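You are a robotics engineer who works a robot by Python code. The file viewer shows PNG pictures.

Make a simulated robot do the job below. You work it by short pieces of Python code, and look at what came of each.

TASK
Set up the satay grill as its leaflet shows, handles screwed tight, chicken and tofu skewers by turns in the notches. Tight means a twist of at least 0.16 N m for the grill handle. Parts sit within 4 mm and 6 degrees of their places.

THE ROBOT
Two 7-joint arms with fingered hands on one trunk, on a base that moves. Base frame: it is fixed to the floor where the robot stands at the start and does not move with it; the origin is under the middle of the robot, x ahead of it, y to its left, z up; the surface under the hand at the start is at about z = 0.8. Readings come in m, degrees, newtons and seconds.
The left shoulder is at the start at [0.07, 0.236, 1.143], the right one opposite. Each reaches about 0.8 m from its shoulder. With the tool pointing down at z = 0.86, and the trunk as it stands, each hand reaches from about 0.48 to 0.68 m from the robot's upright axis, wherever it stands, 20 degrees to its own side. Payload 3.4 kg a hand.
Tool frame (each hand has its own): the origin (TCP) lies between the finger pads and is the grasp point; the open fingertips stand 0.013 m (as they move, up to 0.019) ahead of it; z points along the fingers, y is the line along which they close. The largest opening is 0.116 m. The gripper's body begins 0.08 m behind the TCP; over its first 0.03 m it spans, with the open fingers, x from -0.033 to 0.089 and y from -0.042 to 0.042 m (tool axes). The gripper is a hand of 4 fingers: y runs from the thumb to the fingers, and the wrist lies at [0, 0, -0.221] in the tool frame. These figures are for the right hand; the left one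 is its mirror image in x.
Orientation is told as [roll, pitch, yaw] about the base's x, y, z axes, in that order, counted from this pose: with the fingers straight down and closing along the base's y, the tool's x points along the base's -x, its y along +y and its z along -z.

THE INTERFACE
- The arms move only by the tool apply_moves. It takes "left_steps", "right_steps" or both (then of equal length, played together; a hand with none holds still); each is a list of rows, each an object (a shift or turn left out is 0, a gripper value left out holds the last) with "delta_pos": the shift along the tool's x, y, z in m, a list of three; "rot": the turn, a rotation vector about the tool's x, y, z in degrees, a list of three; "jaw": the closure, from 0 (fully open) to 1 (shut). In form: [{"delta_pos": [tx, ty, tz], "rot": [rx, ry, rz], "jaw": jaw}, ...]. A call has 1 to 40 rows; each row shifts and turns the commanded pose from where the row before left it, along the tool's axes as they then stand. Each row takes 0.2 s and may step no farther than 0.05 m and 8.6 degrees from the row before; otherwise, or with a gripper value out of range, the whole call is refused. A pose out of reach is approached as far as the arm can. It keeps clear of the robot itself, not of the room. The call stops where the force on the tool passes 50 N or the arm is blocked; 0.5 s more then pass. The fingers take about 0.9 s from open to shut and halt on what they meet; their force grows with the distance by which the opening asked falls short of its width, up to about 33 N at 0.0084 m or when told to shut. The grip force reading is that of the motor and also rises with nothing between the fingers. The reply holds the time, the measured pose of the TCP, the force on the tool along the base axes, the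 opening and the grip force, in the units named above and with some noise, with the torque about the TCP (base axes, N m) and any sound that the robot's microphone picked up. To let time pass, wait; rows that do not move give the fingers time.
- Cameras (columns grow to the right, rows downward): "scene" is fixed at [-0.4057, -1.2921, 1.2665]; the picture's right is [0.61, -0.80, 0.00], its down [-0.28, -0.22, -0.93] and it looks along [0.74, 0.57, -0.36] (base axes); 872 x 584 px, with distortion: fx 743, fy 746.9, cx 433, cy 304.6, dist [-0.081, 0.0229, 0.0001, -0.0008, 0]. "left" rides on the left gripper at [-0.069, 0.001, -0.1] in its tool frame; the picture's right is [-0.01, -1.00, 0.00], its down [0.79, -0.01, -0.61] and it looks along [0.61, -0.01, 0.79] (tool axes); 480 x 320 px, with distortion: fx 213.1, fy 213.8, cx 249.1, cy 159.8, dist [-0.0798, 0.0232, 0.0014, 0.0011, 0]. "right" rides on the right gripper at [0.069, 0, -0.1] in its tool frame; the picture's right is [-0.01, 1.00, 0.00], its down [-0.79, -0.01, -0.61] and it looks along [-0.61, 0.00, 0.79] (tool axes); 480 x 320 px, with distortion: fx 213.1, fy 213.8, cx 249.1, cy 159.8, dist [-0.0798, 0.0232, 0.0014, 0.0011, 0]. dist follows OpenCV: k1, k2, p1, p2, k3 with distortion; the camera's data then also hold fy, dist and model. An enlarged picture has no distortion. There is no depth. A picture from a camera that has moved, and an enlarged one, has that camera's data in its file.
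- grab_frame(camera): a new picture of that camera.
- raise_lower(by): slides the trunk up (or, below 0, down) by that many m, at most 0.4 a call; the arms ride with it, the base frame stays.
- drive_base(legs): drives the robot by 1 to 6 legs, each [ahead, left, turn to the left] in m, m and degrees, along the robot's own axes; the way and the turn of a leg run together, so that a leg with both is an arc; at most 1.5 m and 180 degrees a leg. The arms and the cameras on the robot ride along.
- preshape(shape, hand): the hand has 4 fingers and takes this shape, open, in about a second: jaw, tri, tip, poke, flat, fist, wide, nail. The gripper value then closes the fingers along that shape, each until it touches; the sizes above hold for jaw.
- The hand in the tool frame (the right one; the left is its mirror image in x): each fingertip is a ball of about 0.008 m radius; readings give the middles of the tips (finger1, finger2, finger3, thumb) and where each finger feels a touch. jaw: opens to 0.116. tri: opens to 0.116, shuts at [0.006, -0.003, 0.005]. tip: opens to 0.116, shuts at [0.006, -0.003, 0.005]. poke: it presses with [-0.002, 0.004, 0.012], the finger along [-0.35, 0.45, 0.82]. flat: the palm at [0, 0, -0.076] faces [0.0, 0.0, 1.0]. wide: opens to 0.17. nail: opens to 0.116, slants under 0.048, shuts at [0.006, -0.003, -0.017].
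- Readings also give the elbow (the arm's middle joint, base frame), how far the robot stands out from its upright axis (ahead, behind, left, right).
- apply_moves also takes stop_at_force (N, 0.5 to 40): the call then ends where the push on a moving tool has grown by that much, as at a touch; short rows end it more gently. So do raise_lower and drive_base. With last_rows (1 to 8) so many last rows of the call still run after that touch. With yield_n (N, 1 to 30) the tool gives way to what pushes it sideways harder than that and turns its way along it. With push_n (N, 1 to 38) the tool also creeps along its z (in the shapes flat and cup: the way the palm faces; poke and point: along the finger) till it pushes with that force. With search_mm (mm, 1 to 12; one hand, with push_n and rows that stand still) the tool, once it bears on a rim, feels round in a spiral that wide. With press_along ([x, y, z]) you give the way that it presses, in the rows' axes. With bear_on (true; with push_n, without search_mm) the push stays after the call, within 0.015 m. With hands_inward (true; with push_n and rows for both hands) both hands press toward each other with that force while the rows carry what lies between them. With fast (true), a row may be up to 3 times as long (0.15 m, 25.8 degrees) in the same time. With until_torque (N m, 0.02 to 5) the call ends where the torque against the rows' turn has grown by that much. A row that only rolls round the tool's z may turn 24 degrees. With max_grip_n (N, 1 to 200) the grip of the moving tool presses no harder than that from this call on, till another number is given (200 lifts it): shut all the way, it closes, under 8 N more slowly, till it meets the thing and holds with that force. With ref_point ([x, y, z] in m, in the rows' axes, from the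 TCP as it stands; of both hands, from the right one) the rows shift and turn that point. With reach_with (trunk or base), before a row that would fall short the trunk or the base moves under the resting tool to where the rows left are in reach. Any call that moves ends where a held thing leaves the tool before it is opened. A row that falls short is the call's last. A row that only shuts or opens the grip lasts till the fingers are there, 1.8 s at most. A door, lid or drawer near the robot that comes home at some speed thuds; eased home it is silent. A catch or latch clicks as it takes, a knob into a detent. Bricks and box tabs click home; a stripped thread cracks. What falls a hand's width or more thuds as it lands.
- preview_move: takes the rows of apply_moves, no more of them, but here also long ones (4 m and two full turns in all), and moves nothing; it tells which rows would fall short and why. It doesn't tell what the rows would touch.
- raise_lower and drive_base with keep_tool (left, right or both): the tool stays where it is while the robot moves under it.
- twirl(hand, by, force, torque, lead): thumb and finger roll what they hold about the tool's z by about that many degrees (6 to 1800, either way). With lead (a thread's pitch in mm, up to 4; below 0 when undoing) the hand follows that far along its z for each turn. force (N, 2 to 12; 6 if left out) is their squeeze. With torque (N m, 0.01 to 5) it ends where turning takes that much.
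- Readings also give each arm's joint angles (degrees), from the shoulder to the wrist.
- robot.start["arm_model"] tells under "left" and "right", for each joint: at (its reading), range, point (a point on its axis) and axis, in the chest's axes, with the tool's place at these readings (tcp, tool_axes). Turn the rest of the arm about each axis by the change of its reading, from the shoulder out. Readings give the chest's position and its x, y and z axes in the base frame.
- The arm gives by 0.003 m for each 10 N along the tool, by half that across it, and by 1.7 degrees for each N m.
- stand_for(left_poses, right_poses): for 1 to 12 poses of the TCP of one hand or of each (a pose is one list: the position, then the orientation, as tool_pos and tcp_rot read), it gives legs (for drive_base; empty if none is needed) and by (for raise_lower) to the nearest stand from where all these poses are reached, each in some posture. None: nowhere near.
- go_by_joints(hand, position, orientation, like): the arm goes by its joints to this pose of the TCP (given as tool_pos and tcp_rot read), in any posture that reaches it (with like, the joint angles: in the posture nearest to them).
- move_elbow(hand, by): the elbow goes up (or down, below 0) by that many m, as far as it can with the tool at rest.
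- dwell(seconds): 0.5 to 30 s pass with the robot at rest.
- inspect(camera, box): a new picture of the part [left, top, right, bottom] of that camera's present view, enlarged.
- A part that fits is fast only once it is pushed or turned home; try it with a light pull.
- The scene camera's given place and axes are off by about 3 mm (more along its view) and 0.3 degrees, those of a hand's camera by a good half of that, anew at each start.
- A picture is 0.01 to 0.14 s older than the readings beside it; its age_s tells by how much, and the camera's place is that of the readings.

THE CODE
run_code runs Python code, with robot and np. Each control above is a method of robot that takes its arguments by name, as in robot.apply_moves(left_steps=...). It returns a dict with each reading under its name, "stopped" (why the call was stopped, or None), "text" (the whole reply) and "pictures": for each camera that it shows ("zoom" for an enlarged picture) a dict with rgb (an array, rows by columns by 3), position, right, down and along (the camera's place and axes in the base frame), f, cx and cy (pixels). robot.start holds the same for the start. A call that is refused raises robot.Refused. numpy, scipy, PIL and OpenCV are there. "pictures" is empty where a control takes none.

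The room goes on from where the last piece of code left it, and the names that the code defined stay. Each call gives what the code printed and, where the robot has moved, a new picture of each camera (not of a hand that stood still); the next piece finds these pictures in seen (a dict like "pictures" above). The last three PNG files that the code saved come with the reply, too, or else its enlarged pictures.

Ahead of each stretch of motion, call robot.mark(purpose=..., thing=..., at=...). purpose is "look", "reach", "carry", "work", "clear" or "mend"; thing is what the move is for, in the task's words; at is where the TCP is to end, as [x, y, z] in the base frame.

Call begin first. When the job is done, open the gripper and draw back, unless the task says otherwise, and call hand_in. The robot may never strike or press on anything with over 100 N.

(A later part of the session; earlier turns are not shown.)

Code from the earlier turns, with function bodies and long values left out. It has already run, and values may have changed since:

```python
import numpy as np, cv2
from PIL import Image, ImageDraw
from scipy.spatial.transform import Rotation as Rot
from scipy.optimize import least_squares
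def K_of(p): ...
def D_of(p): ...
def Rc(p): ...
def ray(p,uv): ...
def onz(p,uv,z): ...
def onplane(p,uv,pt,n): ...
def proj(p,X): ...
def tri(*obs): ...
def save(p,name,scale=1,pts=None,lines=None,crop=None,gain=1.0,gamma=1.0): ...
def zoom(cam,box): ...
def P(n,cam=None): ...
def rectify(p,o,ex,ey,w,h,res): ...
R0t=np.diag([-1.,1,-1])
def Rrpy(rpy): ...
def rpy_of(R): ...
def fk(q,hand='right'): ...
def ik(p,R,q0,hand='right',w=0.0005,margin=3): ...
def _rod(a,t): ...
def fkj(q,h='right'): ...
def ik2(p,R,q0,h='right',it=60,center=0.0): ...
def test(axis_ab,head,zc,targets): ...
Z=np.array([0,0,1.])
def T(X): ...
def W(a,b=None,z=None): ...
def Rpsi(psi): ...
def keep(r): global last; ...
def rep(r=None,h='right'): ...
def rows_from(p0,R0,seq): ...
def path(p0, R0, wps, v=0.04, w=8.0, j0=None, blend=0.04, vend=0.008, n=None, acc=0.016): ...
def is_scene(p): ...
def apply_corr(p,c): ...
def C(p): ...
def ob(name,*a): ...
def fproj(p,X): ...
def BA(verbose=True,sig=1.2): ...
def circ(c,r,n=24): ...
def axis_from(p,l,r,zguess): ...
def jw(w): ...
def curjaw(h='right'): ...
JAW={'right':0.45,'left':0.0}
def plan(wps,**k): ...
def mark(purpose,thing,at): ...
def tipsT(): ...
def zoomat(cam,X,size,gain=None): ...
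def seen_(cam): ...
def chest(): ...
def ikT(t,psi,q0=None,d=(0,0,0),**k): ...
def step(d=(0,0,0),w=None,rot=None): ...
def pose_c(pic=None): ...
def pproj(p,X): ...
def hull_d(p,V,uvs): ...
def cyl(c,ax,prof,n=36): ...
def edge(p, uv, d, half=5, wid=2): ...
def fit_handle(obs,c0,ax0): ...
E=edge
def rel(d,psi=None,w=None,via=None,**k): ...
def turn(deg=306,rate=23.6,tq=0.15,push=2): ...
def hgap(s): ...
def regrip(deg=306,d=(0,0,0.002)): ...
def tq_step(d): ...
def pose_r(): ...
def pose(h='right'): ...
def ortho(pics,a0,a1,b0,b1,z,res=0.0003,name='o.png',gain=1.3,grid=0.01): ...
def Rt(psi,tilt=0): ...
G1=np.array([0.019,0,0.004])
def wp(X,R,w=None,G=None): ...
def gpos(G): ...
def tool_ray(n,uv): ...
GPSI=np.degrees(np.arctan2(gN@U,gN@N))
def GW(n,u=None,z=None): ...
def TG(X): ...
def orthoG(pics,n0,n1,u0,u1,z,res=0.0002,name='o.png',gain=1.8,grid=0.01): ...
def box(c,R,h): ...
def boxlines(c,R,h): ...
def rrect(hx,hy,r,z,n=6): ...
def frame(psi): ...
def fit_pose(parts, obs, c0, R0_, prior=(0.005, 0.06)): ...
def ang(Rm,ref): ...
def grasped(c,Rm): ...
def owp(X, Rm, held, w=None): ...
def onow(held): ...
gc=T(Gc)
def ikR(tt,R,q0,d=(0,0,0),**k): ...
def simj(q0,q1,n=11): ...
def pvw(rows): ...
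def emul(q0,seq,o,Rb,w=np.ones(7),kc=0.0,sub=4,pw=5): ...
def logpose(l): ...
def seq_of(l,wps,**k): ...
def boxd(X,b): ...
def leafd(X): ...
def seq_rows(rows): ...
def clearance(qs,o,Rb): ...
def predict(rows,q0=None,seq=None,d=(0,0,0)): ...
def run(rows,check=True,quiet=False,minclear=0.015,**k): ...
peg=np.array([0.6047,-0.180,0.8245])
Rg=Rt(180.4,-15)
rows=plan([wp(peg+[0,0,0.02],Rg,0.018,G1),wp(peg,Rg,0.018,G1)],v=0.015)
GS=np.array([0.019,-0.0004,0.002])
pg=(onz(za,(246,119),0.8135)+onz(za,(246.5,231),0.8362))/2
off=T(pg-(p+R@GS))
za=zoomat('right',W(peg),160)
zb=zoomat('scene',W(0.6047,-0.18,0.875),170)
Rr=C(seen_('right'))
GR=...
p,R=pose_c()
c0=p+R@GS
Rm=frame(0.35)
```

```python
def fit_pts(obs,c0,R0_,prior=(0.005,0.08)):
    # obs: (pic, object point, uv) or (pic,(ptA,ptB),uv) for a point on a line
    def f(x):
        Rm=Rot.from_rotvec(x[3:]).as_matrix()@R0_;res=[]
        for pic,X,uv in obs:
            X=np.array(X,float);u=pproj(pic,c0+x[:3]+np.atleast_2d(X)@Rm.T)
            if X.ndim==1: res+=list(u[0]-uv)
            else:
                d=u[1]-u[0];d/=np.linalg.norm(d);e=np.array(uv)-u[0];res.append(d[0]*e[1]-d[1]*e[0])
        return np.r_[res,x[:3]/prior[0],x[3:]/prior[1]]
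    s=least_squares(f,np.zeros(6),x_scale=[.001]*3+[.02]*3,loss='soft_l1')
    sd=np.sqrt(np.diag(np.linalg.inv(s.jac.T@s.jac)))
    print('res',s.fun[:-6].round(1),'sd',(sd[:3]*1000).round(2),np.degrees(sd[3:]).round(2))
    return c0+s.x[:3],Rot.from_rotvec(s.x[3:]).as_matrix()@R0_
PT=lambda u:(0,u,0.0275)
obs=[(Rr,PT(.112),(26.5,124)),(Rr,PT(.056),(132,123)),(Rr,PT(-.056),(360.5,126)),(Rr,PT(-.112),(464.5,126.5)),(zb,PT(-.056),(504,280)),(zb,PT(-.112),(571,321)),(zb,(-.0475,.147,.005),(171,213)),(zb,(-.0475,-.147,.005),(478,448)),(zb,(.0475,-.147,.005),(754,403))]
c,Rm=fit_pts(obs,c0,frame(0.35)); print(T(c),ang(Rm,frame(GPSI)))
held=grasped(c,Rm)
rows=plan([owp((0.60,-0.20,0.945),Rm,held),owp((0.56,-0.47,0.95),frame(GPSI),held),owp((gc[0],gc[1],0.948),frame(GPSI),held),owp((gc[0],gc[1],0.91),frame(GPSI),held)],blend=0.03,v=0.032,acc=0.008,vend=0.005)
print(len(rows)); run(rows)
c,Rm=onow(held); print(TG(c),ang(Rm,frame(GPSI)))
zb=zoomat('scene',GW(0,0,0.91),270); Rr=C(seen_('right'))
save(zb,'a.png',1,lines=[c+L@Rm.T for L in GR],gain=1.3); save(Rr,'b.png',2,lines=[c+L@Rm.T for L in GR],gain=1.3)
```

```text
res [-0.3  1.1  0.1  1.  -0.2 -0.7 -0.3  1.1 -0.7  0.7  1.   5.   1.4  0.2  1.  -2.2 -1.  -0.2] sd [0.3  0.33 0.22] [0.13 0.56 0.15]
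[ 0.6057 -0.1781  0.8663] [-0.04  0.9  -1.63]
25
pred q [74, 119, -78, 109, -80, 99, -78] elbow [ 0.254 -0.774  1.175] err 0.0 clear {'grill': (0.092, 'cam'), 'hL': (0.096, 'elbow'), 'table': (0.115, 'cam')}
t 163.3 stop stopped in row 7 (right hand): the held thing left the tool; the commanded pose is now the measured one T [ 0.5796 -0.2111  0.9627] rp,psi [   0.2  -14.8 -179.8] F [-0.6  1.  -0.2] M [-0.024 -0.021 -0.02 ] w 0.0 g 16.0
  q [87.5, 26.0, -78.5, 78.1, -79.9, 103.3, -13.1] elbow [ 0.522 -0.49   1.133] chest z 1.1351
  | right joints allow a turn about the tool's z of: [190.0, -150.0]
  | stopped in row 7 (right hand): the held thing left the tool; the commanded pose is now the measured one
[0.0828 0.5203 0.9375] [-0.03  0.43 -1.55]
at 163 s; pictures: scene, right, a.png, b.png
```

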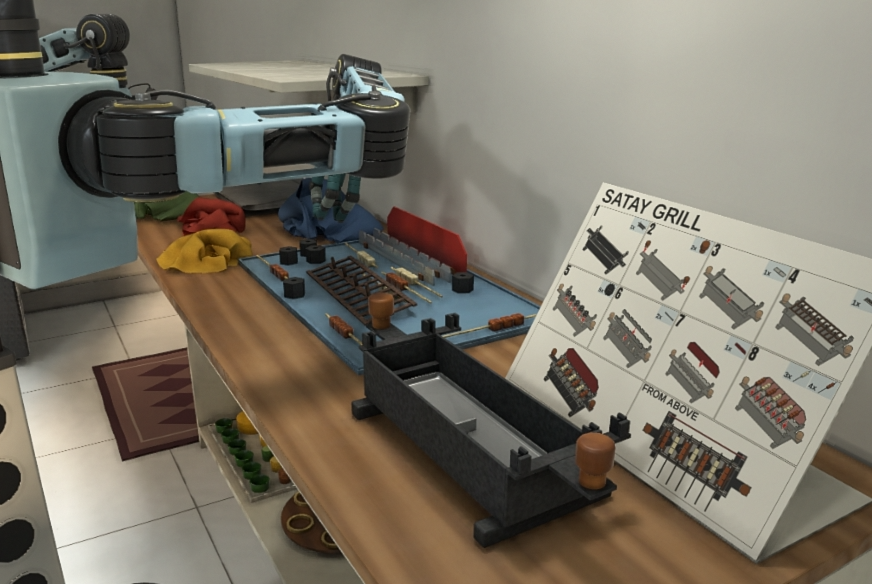

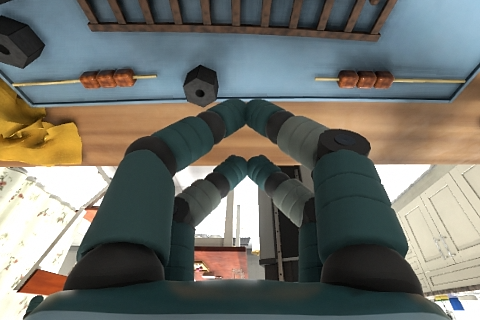

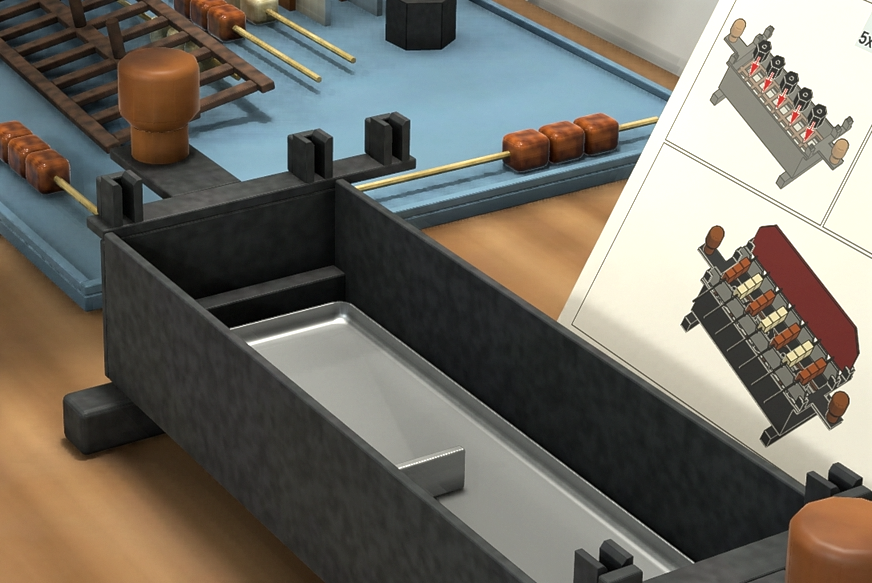

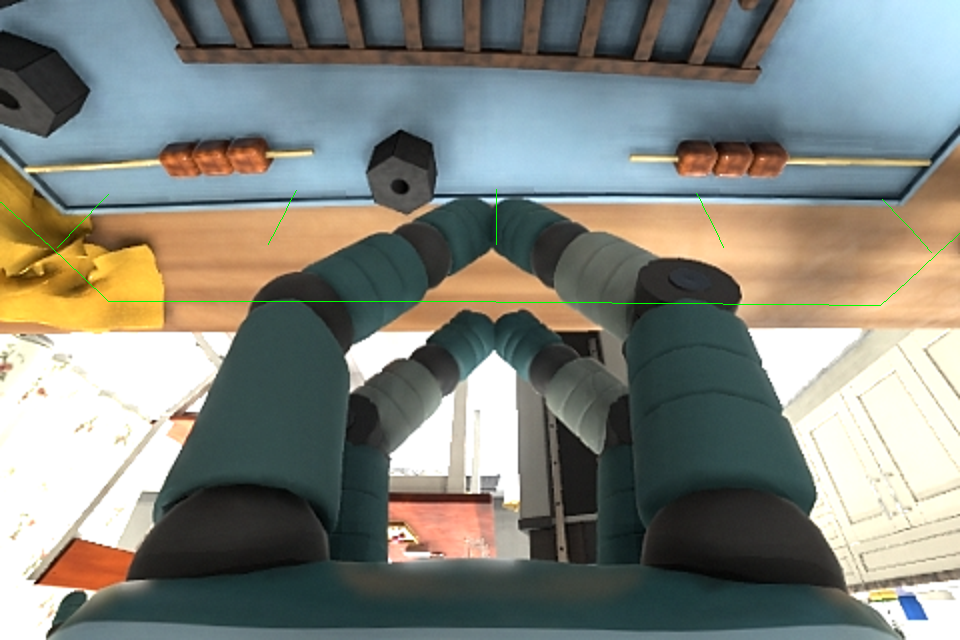

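```python
print(last['text'][-600:])
za=zoom('scene',[290,235,450,342]); zb=zoom('scene',[340,245,460,325]); zc=zoom('right',[70,0,410,110])
```

```text
0.0073, 0.0048], [-0.0187, -0.007, 0.005], [0.0189, -0.0056, 0.0049]]
right_joint angles: [87.5, 26.0, -78.5, 78.1, -79.9, 103.3, -13.1]
right_elbow: [0.2949, -0.6529, 1.1329]
right joints allow a turn about the tool's z of: [190.0, -150.0]
trunk travel left (down, up): [-0.645, 0.295]
robot x, y, heading: [-0.0328, -0.324, 0.3]
stands out: [0.606, 0.263, 0.568, 0.4]
chest position: [-0.0291, -0.3252, 1.1351]
chest axes: [[1.0, 0.0037, -0.0034], [-0.0037, 1.0, -0.002], [0.0034, 0.002, 1.0]]
stopped in row 7 (right hand): the held thing left the tool; the commanded pose is now the measured one
at 163 s; pictures: 339_zoom.png, 340_zoom.png, 341_zoom.png
```

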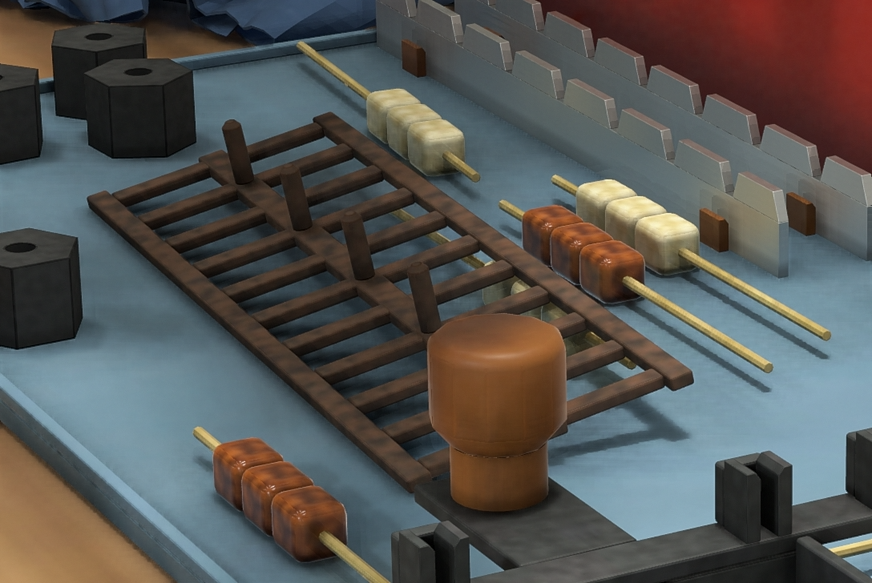

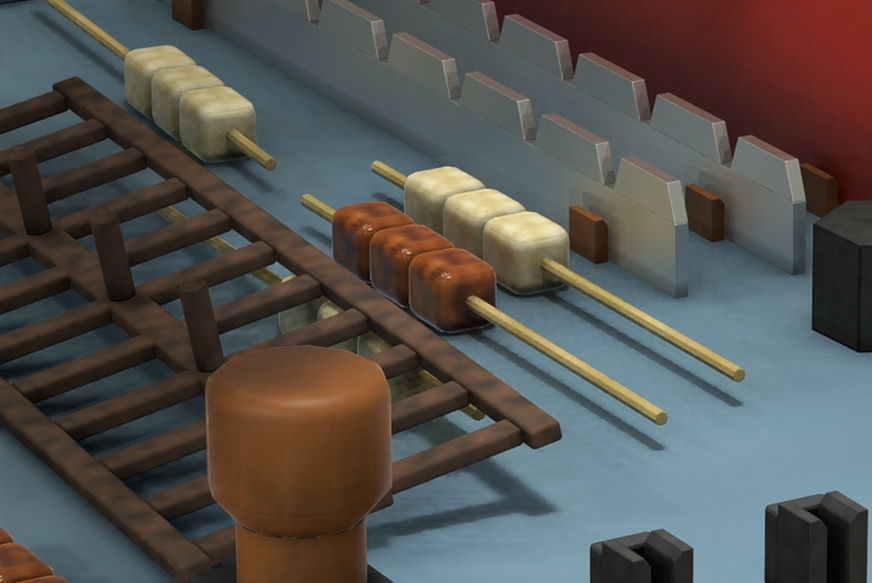

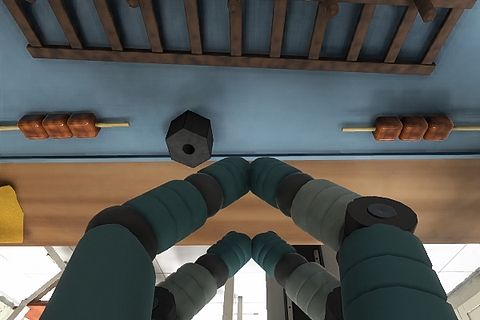

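```python
c339,c340,c341=C(339),C(340),C(341)
obs=[(c339,(-.0475,.147,.005),(87,197)),(c339,(.0475,.147,.005),(329,112)),(c339,(.0475,-.147,.005),(694,372)),(c339,PT(.112),(231,121)),(c339,PT(.056),(289,164)),(c339,PT(0),(351,211)),(c339,PT(-.056),(417,263)),
 (c341,(-.0475,.147,.005),(33,58)),(c341,(-.0475,-.147,.005),(431,75)),(c341,PT(-.112),(428,14)),(c341,PT(-.056),(329,10))]
cg,Rg_=fit_pts(obs,W(0.64,-0.2,0.818),frame(-2)@Rot.from_euler('y',-12,degrees=True).as_matrix(),prior=(0.03,0.2)); print(T(cg),ang(Rg_,frame(0)))
GRX=GR+[np.array([[-.04,u+s*.0035,.0045],[.04,u+s*.0035,.0045]]) for u in (-.056,-.028,0,.028,.056) for s in (-1,1)]
save(c339,'a.png',1,lines=[cg+L@Rg_.T for L in GRX],gain=1.3)
print('tofu1 tip',T(onz(c340,(479,414),0.8172)),'stick',T(onz(c340,(172,214),0.8172)),T(onz(c340,(265,277),0.8172)))
print('c3',T(onz(c340,(305,200),0.8172)),T(onz(c340,(662,418),0.8172)),'t2',T(onz(c340,(375,167),0.8172)),T(onz(c340,(739,374),0.8172)),'t3',T(onz(c340,(272,164),0.8172)))
z139=C(139); save(z139,'b.png',2,gain=1.3); save(c340,'c.png',2,crop=(400,280,640,520),gain=1.6)
```

```text
res [-0.8 -3.7  1.8  0.3 -4.1 -2.5 -0.3 -0.1 -0.4  1.1 -0.3  1.4  0.2  0.2 -0.2 -0.1 -0.9 -1.2  2.6 -0.3  3.5 -0.9] sd [0.37 0.39 0.25] [0.23 0.35 0.1 ]
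[ 0.6304 -0.1994  0.8179] [ -0.26 -10.22  -2.53]
tofu1 tip [ 0.6738 -0.3031  0.8172] stick [ 0.6732 -0.1349  0.8172] [ 0.6726 -0.1911  0.8172]
c3 [ 0.7084 -0.1417  0.8172] [ 0.7099 -0.3265  0.8172] t2 [ 0.737  -0.1261  0.8172] [ 0.7407 -0.31    0.8172] t3 [ 0.7142 -0.1103  0.8172]
at 163 s; pictures: a.png, b.png, c.png
```

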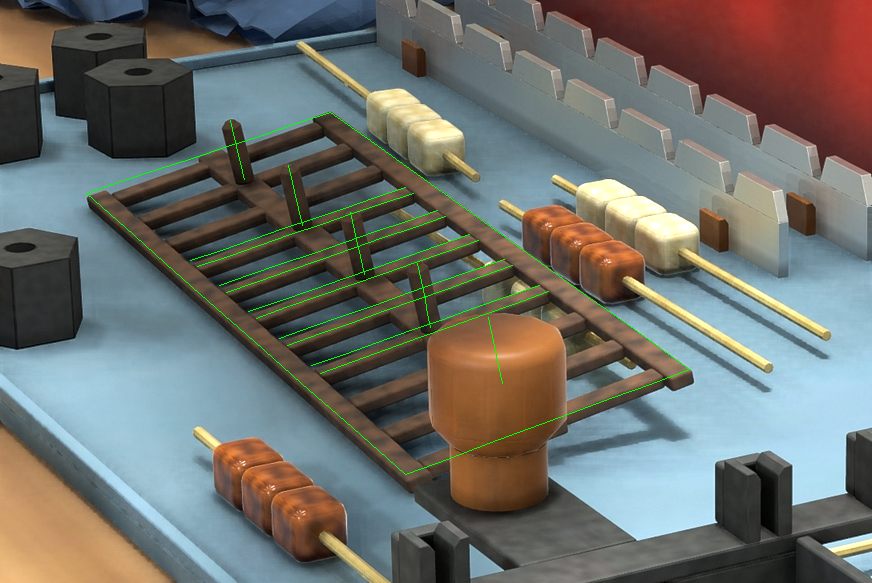

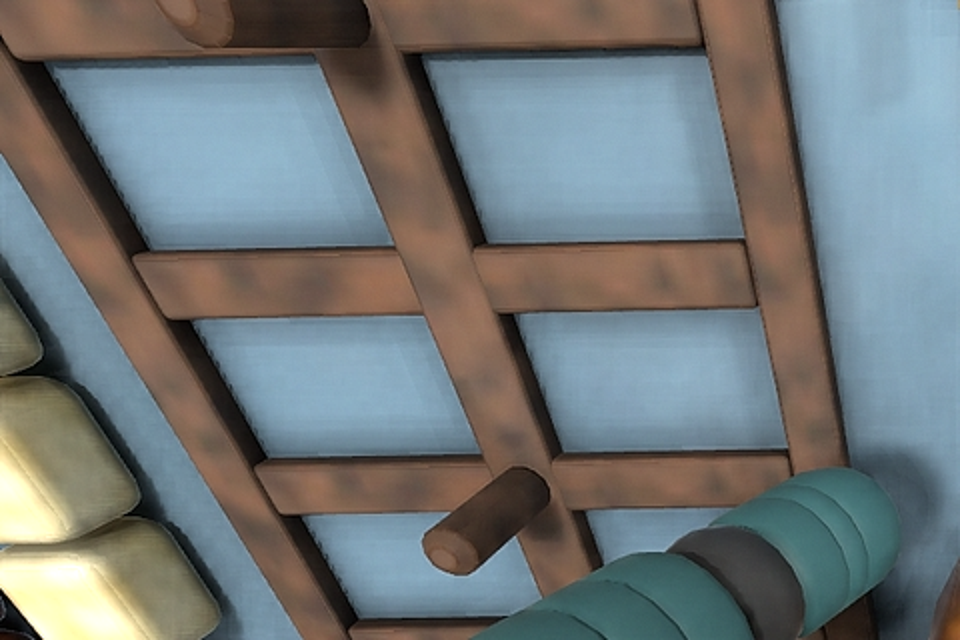

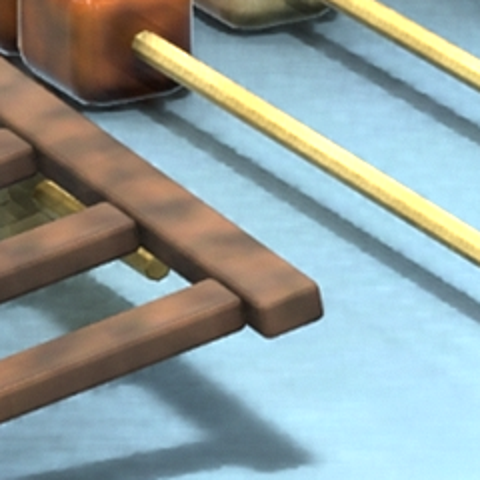

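```python
G0=np.array([0,-0.0003,0.005])
Rm=frame(-2.5)@Rot.from_euler('y',-11,degrees=True).as_matrix()
Rgr=Rm@Rot.from_euler('z',180,degrees=True).as_matrix()@R0t
print(rpy_of(Rgr))
cgT=T(cg); nz=T(Rm[:,2])
mark('mend','grate',wp(cgT+nz*0.003,Rgr,G=G0)[0])
JAW['right']=1.0
rows=plan([wp(cgT+nz*0.085,Rgr,0.066,G0),wp(cgT+nz*0.04,Rgr,0.066,G0)],v=0.025,w=6)
run(rows,max_grip_n=30); print(gpos(G0),last['right_fingertips'])
za=zoomat('right',cg,240); zb=zoomat('scene',cg+[0,0,0.015],150); Rr=C(seen_('right'))
```

```text
[  0.  11. 155.]
pred q [84, 27, -92, 89, -106, 85, -2] elbow [ 0.524 -0.495  1.109] err 0.0 clear {'table': (0.086, 'palm'), 'hL': (0.106, 'elbow'), 'grill': (0.141, 'elbow')}
t 165.4 stop None T [ 0.6213 -0.1993  0.863 ] rp,psi [ -0.3  11.2 177.4] F [ 0.2 -0.5  0.6] M [ 0.024  0.021 -0.01 ] w 0.0653 g 0.1
  q [82.7, 27.2, -90.4, 89.4, -107.8, 85.4, -1.5] elbow [ 0.523 -0.499  1.107] chest z 1.139
  | right joints allow a turn about the tool's z of: [180.0, -170.0]
[ 0.6221 -0.1988  0.859 ] [[0.0197, 0.0405, 0.0042], [-0.0187, 0.0409, 0.0049], [-0.0187, -0.0408, 0.0049], [0.0182, -0.0412, 0.0043]]
at 165 s; pictures: scene, right, 347_zoom.png, 349_zoom.png
```

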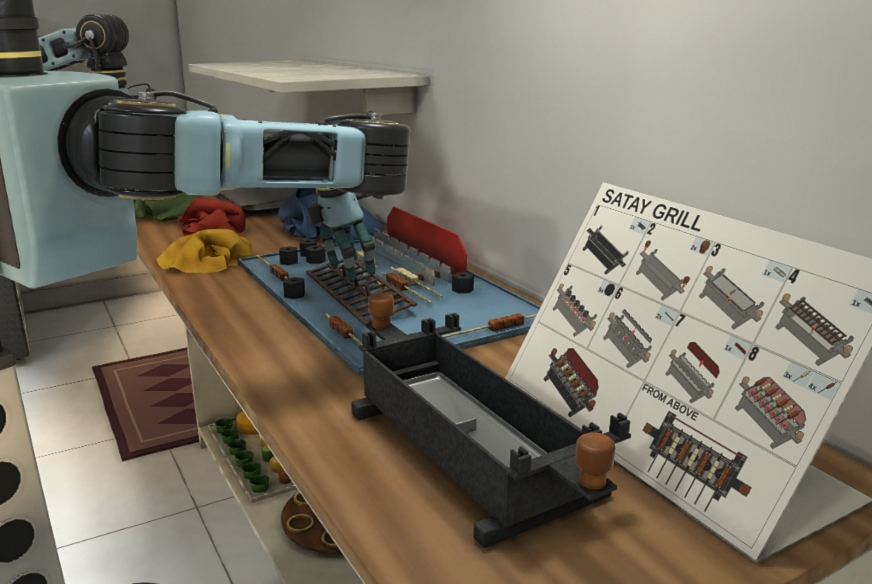

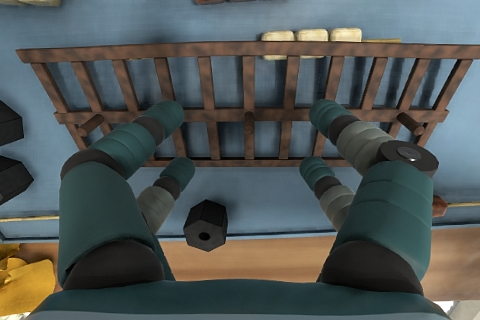

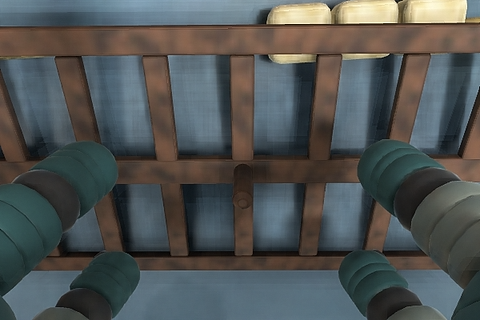

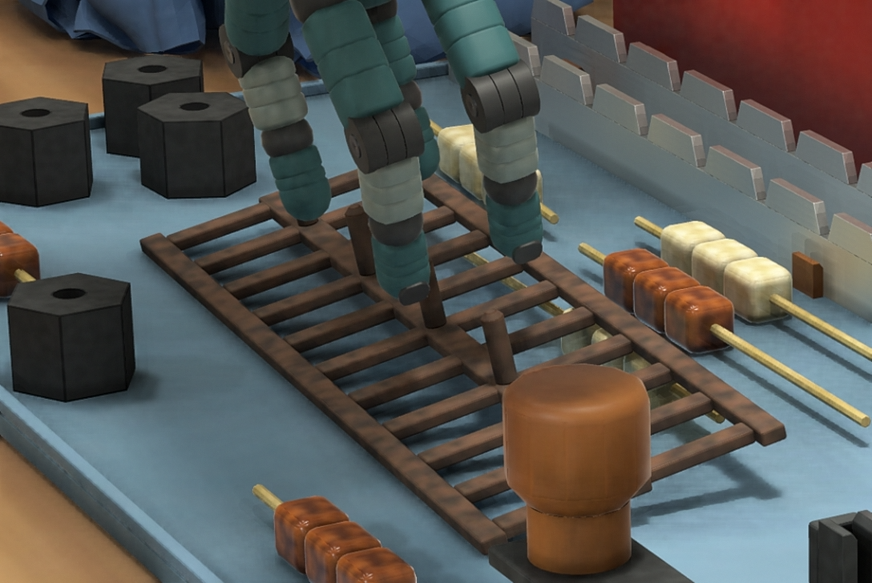

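```python
c347,c349=C(347),C(349)
LN=lambda n:((n,.147,.005),(n,-.147,.005))
CB=lambda u:((-.04,u,.005),(.04,u,.005))
obs=[(c339,(-.0475,.147,.005),(87,197)),(c339,(.0475,.147,.005),(329,112)),(c339,(.0475,-.147,.005),(694,372)),(c339,PT(.112),(231,121)),(c339,PT(.056),(289,164)),(c339,PT(0),(351,211)),(c339,PT(-.056),(417,263)),
 (c347,PT(0),(242,202)),(Rr,PT(.112),(82,131)),(Rr,PT(-.112),(418.5,131)),(Rr,(.0475,.147,.005),(15.5,49.5)),
 (c347,LN(.0475),E(c347,(100,26),(0,1),3)),(c347,LN(.0475),E(c347,(250,25),(0,1),3)),(c347,LN(-.0475),E(c347,(180,270),(0,1),3)),(c347,LN(-.0475),E(c347,(300,270),(0,1),3)),(c347,LN(-.0475),E(c347,(420,270),(0,1),3)),
 (c347,CB(.032),E(c347,(148,105),(1,0),3)),(c347,CB(-.032),E(c347,(336,105),(1,0),3)),(c347,CB(.032),E(c347,(164,220),(1,0),3)),(c347,CB(-.032),E(c347,(322,220),(1,0),3))]
cg,Rg_=fit_pts(obs,cg,Rg_,prior=(0.03,0.2)); print(T(cg),ang(Rg_,frame(0)))
p,R=pose_c(); print('in tool',R.T@(cg-p),ang(R,Rg_@Rot.from_euler('z',180,degrees=True).as_matrix()@R0t))
GRX=GR+[np.array([[-.04,u+s*.004,.005],[.04,u+s*.004,.005]]) for u in (-.056,-.028,0,.028,.056) for s in (-1,1)]
save(c347,'a.png',2,lines=[cg+L@Rg_.T for L in GRX],gain=1.3)
```

```text
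res [-0.2 -3.4  2.2 -0.4 -2.9 -3.1  0.1 -0.3  0.2  1.   0.3  1.4  1.   0.2 -0.2 -2.5 -0.9  1.1  1.5 -0.5  2.1  0.5 -2.5 -2.4  0.4  0.5  0.4  0.1  0.2
  0.3 -0.1] sd [0.18 0.16 0.21] [0.21 0.28 0.11]
[ 0.6305 -0.1999  0.8181] [ -0.25 -10.45  -2.51]
in tool [0.0004 0.001  0.0477] [0.41 0.67 0.04]
at 165 s; pictures: a.png
```

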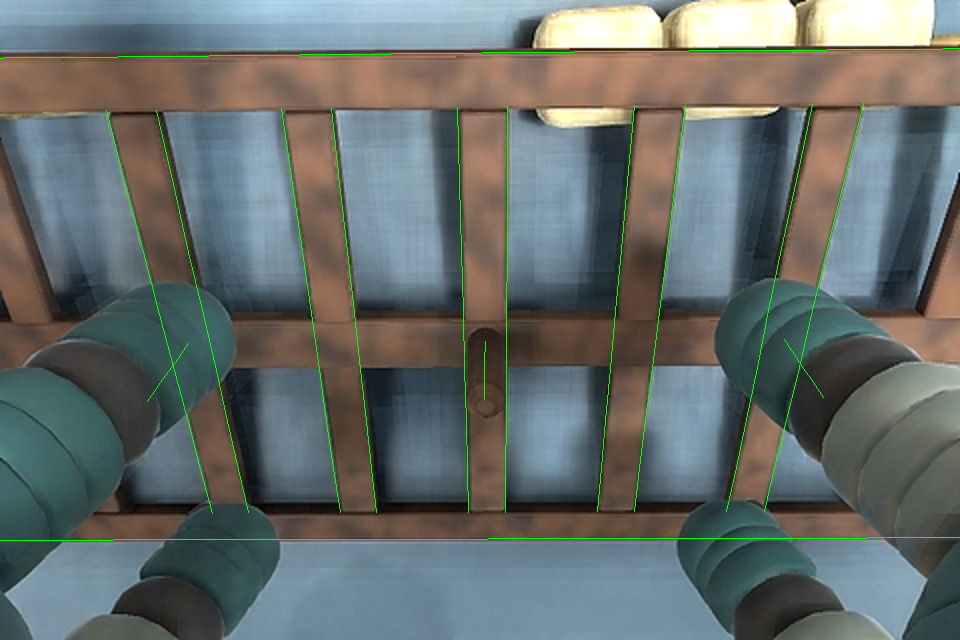

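```python
rows=[{'delta_pos':[0.0002,0.0007,0.004]},{'delta_pos':[0.0002,0.0006,0.005]}]+[{'delta_pos':[0,0,0.005]}]*5+[{'delta_pos':[0,0,0.002]}]*3
run(rows,check=False,stop_at_force=3); 
p,R=pose(); print('in tool',R.T@(cg-p))
za=zoomat('right',cg,260); zb=zoomat('scene',cg+[0,0,0.015],150)
```

```text
t 168.3 stop stopped in row 10 (right hand): the force on the tool changed by as much as was asked; the commanded pose now lies on the row's line, as far along as the tool got T [ 0.6299 -0.2011  0.8248] rp,psi [ -0.2  11.1 177.5] F [ 1.2 -0.6  1.3] M [-0.04  0.07  0.02] w 0.0653 g 0.0
  q [79.3, 26.1, -92.4, 85.5, -110.4, 81.2, -3.0] elbow [ 0.52  -0.497  1.088] chest z 1.1389
  | right_touch: [-, [-0.0232, 0.0459, 0.013], -, -]
  | right joints allow a turn about the tool's z of: [200.0, -170.0]
  | stopped in row 10 (right hand): the force on the tool changed by as much as was asked; the commanded pose now lies on the row's line, as far along as the tool got
in tool [-0.0001 -0.0007  0.0075]
at 168 s; pictures: scene, right, 356_zoom.png, 358_zoom.png
```

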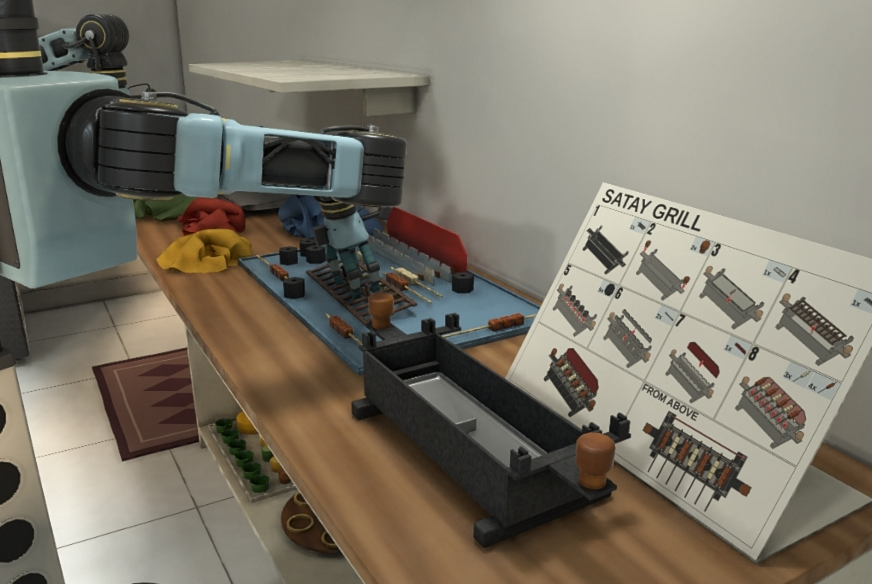

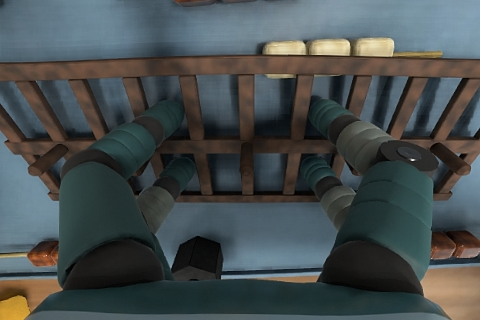

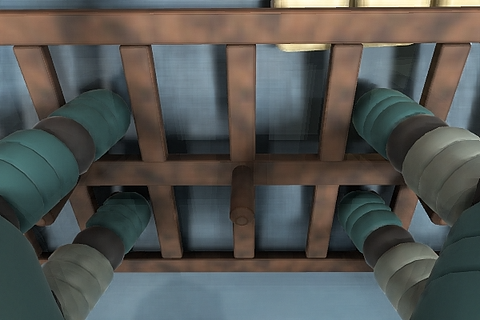

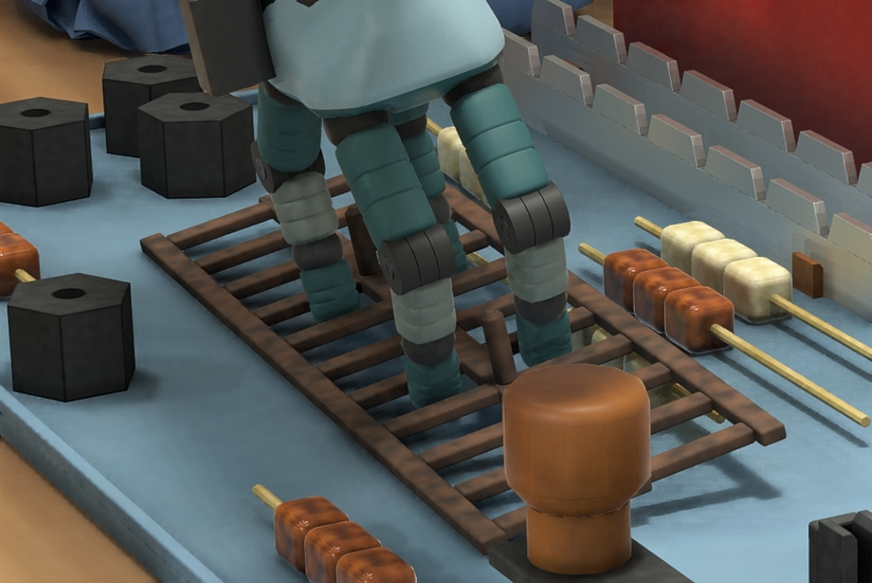

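```python
run([{'jaw':jw(0.058)},{'jaw':1.0},{},{}],check=False,max_grip_n=30); print(last['right_fingertips'])
za=zoomat('right',cg,260); zb=zoomat('scene',cg+[0,0,0.015],150)
```

```text
t 169.5 stop None T [ 0.6299 -0.201   0.8247] rp,psi [ -0.2  10.9 177.4] F [0.5 0.2 2. ] M [-0.041  0.124  0.02 ] w 0.0569 g 30.3
  q [79.3, 26.3, -92.3, 85.6, -110.3, 81.2, -3.1] elbow [ 0.519 -0.496  1.088] chest z 1.139
  | right_touch: [[0.019, 0.0314, 0.0035], [-0.0187, 0.033, 0.0053], [-0.0196, -0.0334, 0.0045], [0.0191, -0.0319, 0.0037]]
  | right joints allow a turn about the tool's z of: [200.0, -170.0]
[[0.0191, 0.0375, 0.0041], [-0.0195, 0.0373, 0.0043], [-0.0189, -0.0368, 0.0042], [0.0188, -0.0356, 0.0038]]
at 170 s; pictures: scene, right, 362_zoom.png, 364_zoom.png
```

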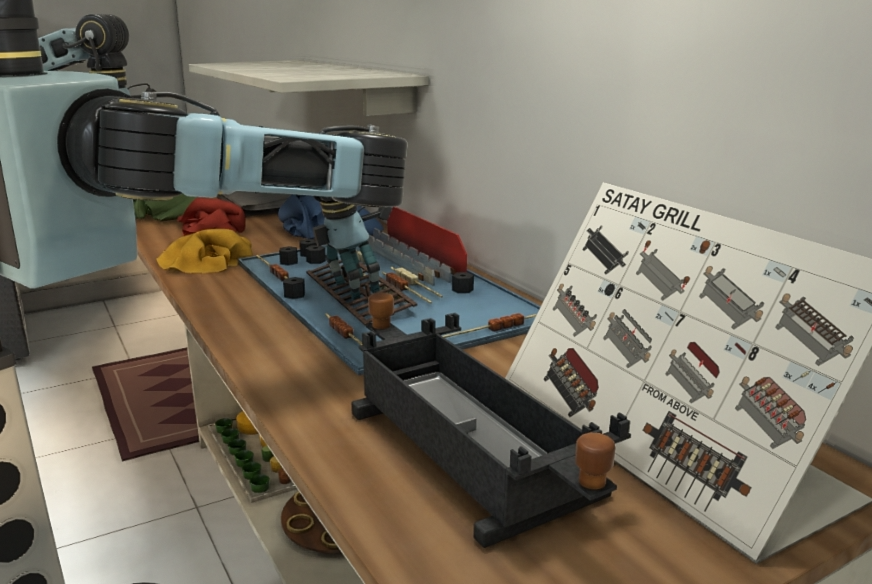

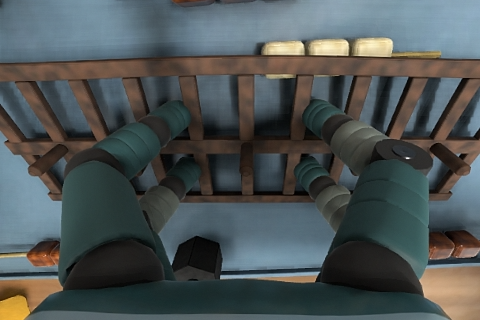

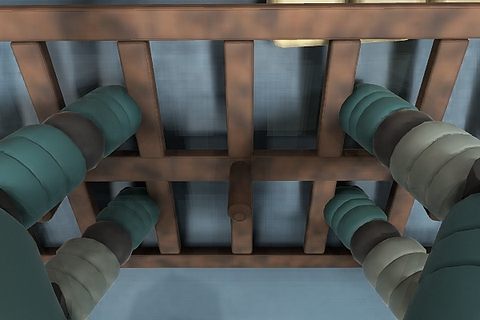

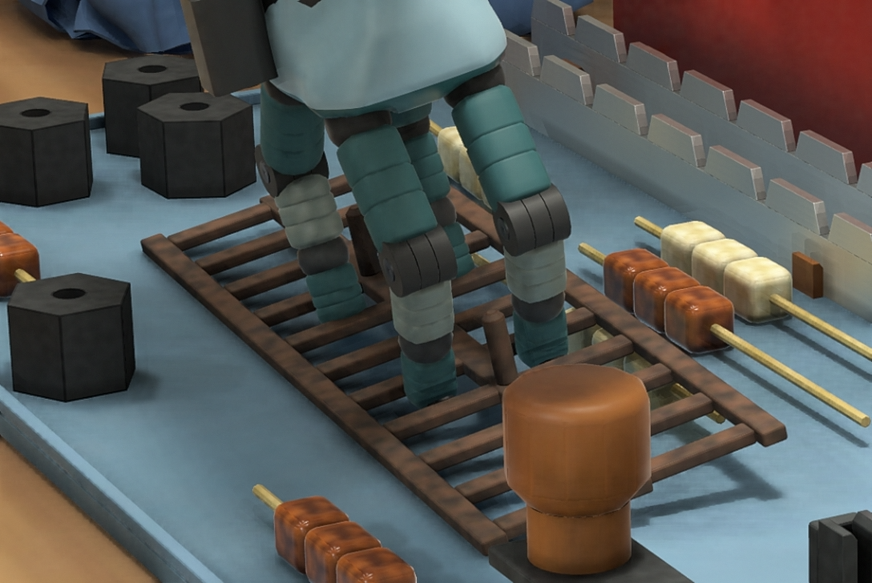

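```python
held=grasped(cg,Rg_); before=seen_('right')
mark('carry','grate',(gc[0],gc[1],0.853))
rows=plan([owp(T(cg)+[-0.001,0,0.008],Rg_,held),owp(T(cg)+[-0.004,0,0.024],frame(-1.5),held)],v=0.008,w=4,acc=0.004,vend=0.004)
run(rows); a1=seen_('right')
r=keep(robot.dwell(seconds=1.5)); rep(); a2=seen_('right')
ims=[np.asarray(x['rgb'])[40:220,120:380] for x in (before,a1,a2)]
Image.fromarray(np.concatenate(ims,1)).resize((1560,360),Image.BICUBIC).save('a.png')
```

```text
pred q [81, 25, -88, 78, -98, 86, -13] elbow [ 0.52  -0.487  1.098] err 0.0 clear {'table': (0.053, 'palm'), 'hL': (0.089, 'elbow'), 'grill': (0.125, 'elbow')}
t 171.1 stop None T [ 0.6277 -0.2011  0.8488] rp,psi [ -0.2   0.9 178.5] F [-0.5  0.1 -5.1] M [0.015 0.017 0.03 ] w 0.0569 g 30.0
  q [80.2, 25.4, -87.7, 78.8, -99.2, 85.8, -12.1] elbow [ 0.521 -0.491  1.097] chest z 1.1389
  | right_touch: [[0.0194, 0.0312, 0.0039], [-0.0186, 0.0326, 0.004], [-0.0189, -0.0317, 0.0053], [0.0193, -0.0321, 0.004]]
  | right joints allow a turn about the tool's z of: [190.0, -160.0]
t 172.6 stop None T [ 0.6278 -0.201   0.8488] rp,psi [ -0.2   0.9 178.5] F [-0.3  0.4 -5.7] M [ 0.017 -0.015  0.03 ] w 0.0569 g 30.1
  q [80.2, 25.3, -87.7, 78.7, -99.3, 85.8, -12.1] elbow [ 0.521 -0.491  1.097] chest z 1.1389
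  | right_touch: [[0.0188, 0.033, 0.004], [-0.0186, 0.0318, 0.0044], [-0.0195, -0.0322, 0.0054], [0.0187, -0.032, 0.0038]]
at 173 s; pictures: scene, right, a.png
```

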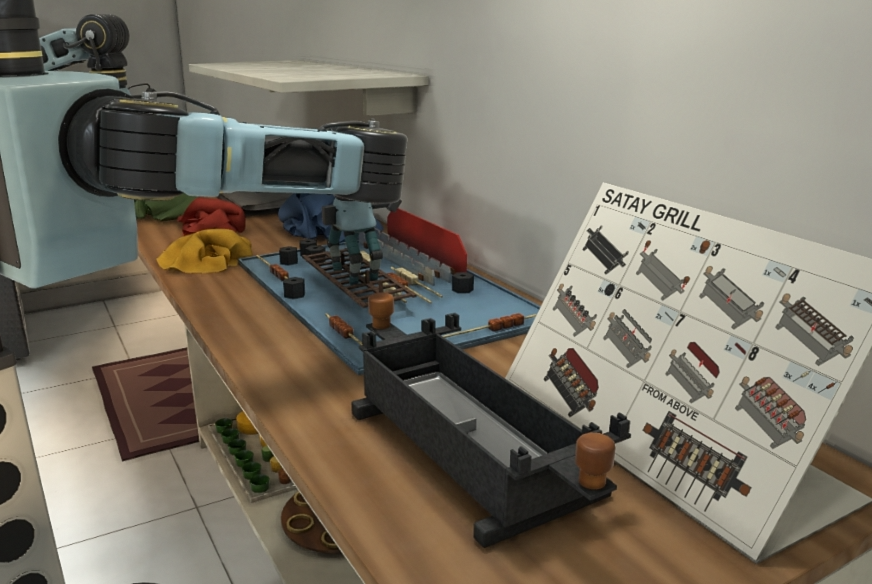

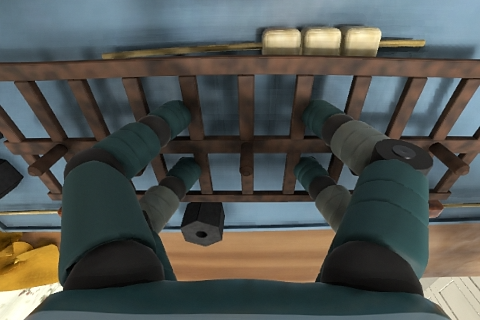

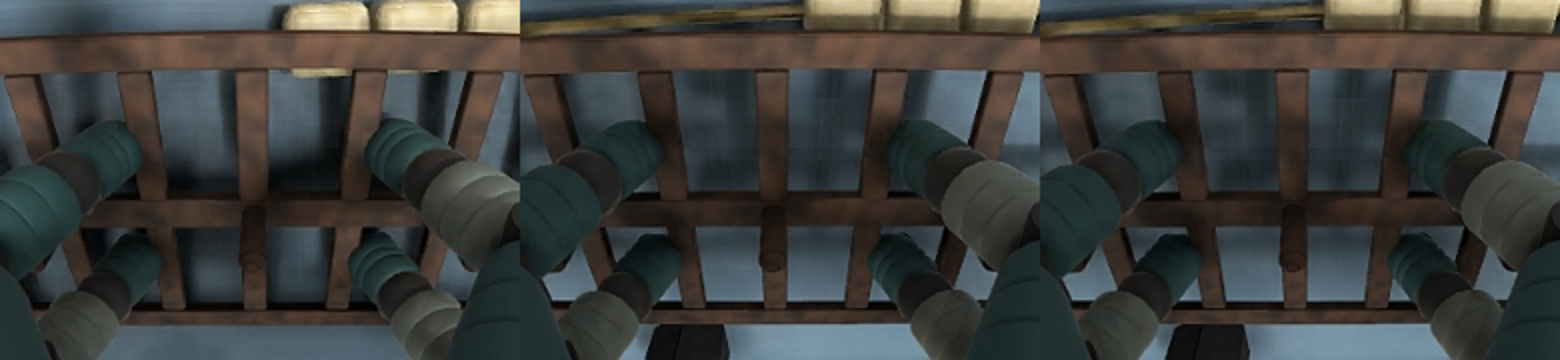

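```python
rows=plan([owp((0.615,-0.24,0.945),frame(-0.5),held),owp((0.57,-0.48,0.95),frame(GPSI),held),owp((gc[0],gc[1],0.946),frame(GPSI),held),owp((gc[0],gc[1],0.908),frame(GPSI),held)],blend=0.045,v=0.035,acc=0.009,vend=0.005)
print(len(rows)); run(rows)
c,Rm=onow(held); print(TG(c),ang(Rm,frame(GPSI)))
zb=zoomat('scene',GW(0,0,0.91),270); Rr=C(seen_('right'))
BOX=[np.array([GW(n,u,0.8845) for n,u in((.05,.15),(.05,-.15),(-.05,-.15),(-.05,.15),(.05,.15))])]
save(zb,'a.png',1,lines=[c+L@Rm.T for L in GR],gain=1.3); save(Rr,'b.png',2,lines=[c+L@Rm.T for L in GR]+BOX,gain=1.3)
```

```text
23
pred q [86, 126, -88, 116, -88, 87, -77] elbow [ 0.216 -0.776  1.151] err 0.0 clear {'grill': (0.079, 'palm'), 'table': (0.082, 'palm'), 'hL': (0.097, 'palm')}
t 177.8 stop stopped in row 23 (right hand): the held thing left the tool; the commanded pose is now the measured one T [ 0.5214 -0.7348  0.9227] rp,psi [  -0.3    0.2 -179.4] F [1.7 0.4 0.5] M [-0.028 -0.011 -0.01 ] w 0.0129 g 0.0
  q [85.6, 125.4, -86.7, 116.1, -87.7, 88.2, -77.0] elbow [ 0.218 -0.778  1.15 ] chest z 1.1388
  | right joints allow a turn about the tool's z of: [250.0, -90.0]
  | stopped in row 23 (right hand): the held thing left the tool; the commanded pose is now the measured one
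[-0.0012 -0.0032  0.915 ] [0.03 0.22 0.1 ]
at 178 s; pictures: scene, right, a.png, b.png
```

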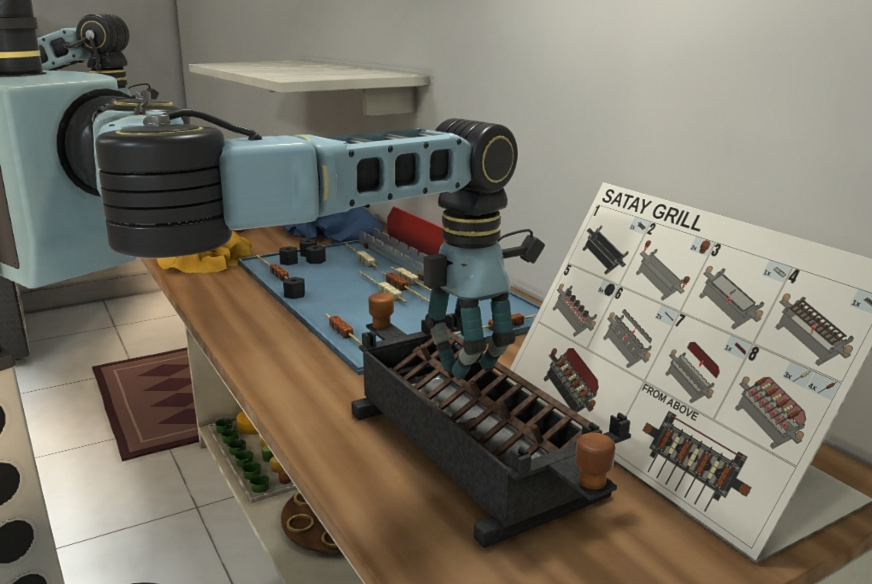

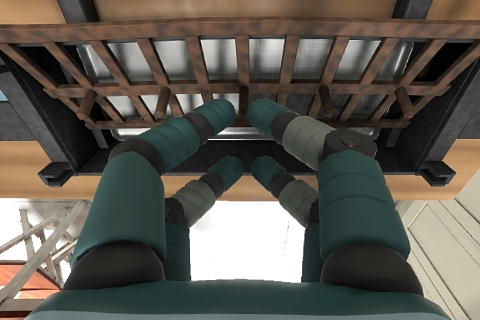

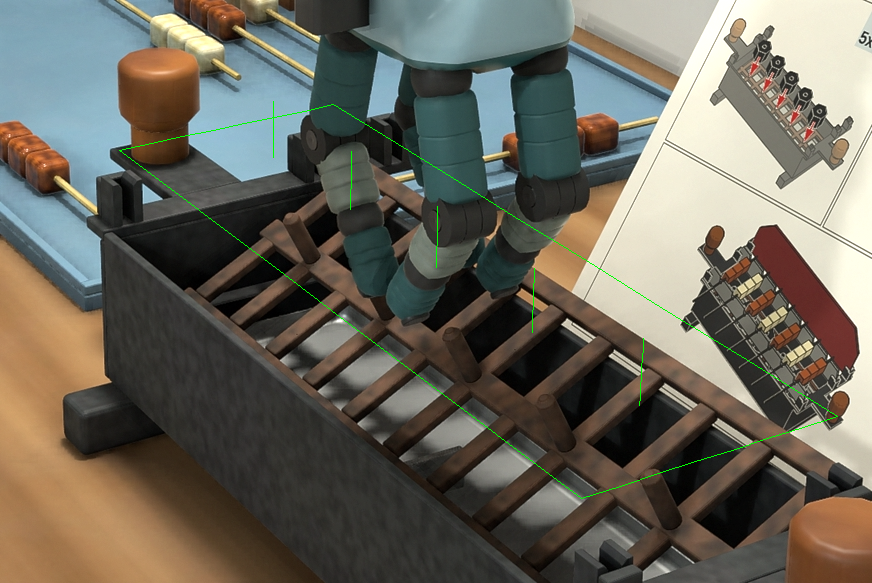

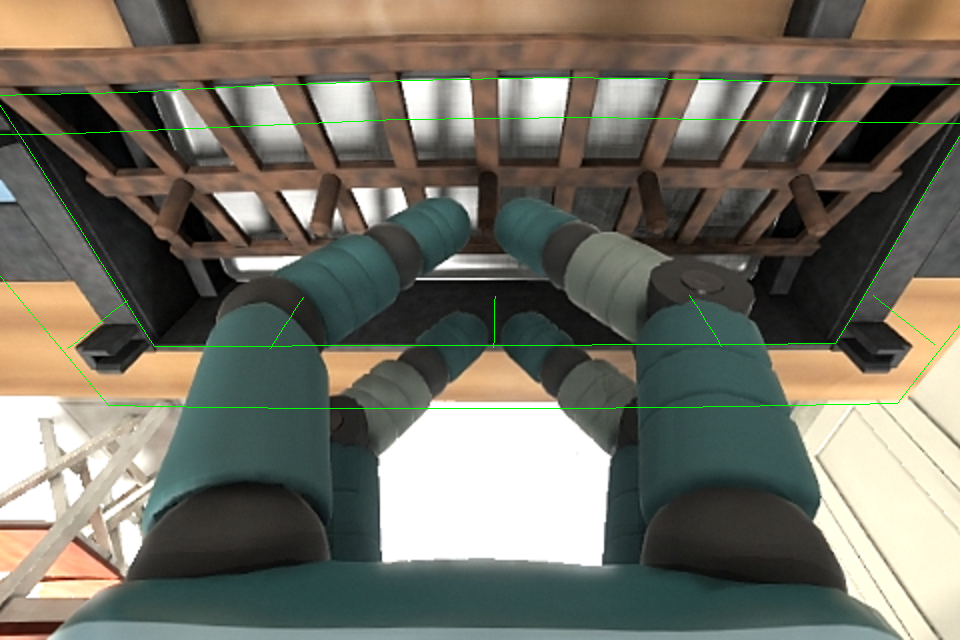

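```python
print(last['right_fingertips'])
za=C(zoom('right',[0,0,200,140])); zc=C(zoom('right',[290,0,480,140])); save(zb,'a.png',1,gain=1.5)
save(za,'b.png',2,gain=1.5); save(zc,'c.png',2,gain=1.5)
```

```text
[[0.0194, 0.0099, 0.0039], [-0.0194, 0.0119, 0.0042], [-0.0187, -0.012, 0.0035], [0.0187, -0.0148, 0.0036]]
at 178 s; pictures: a.png, b.png, c.png
```

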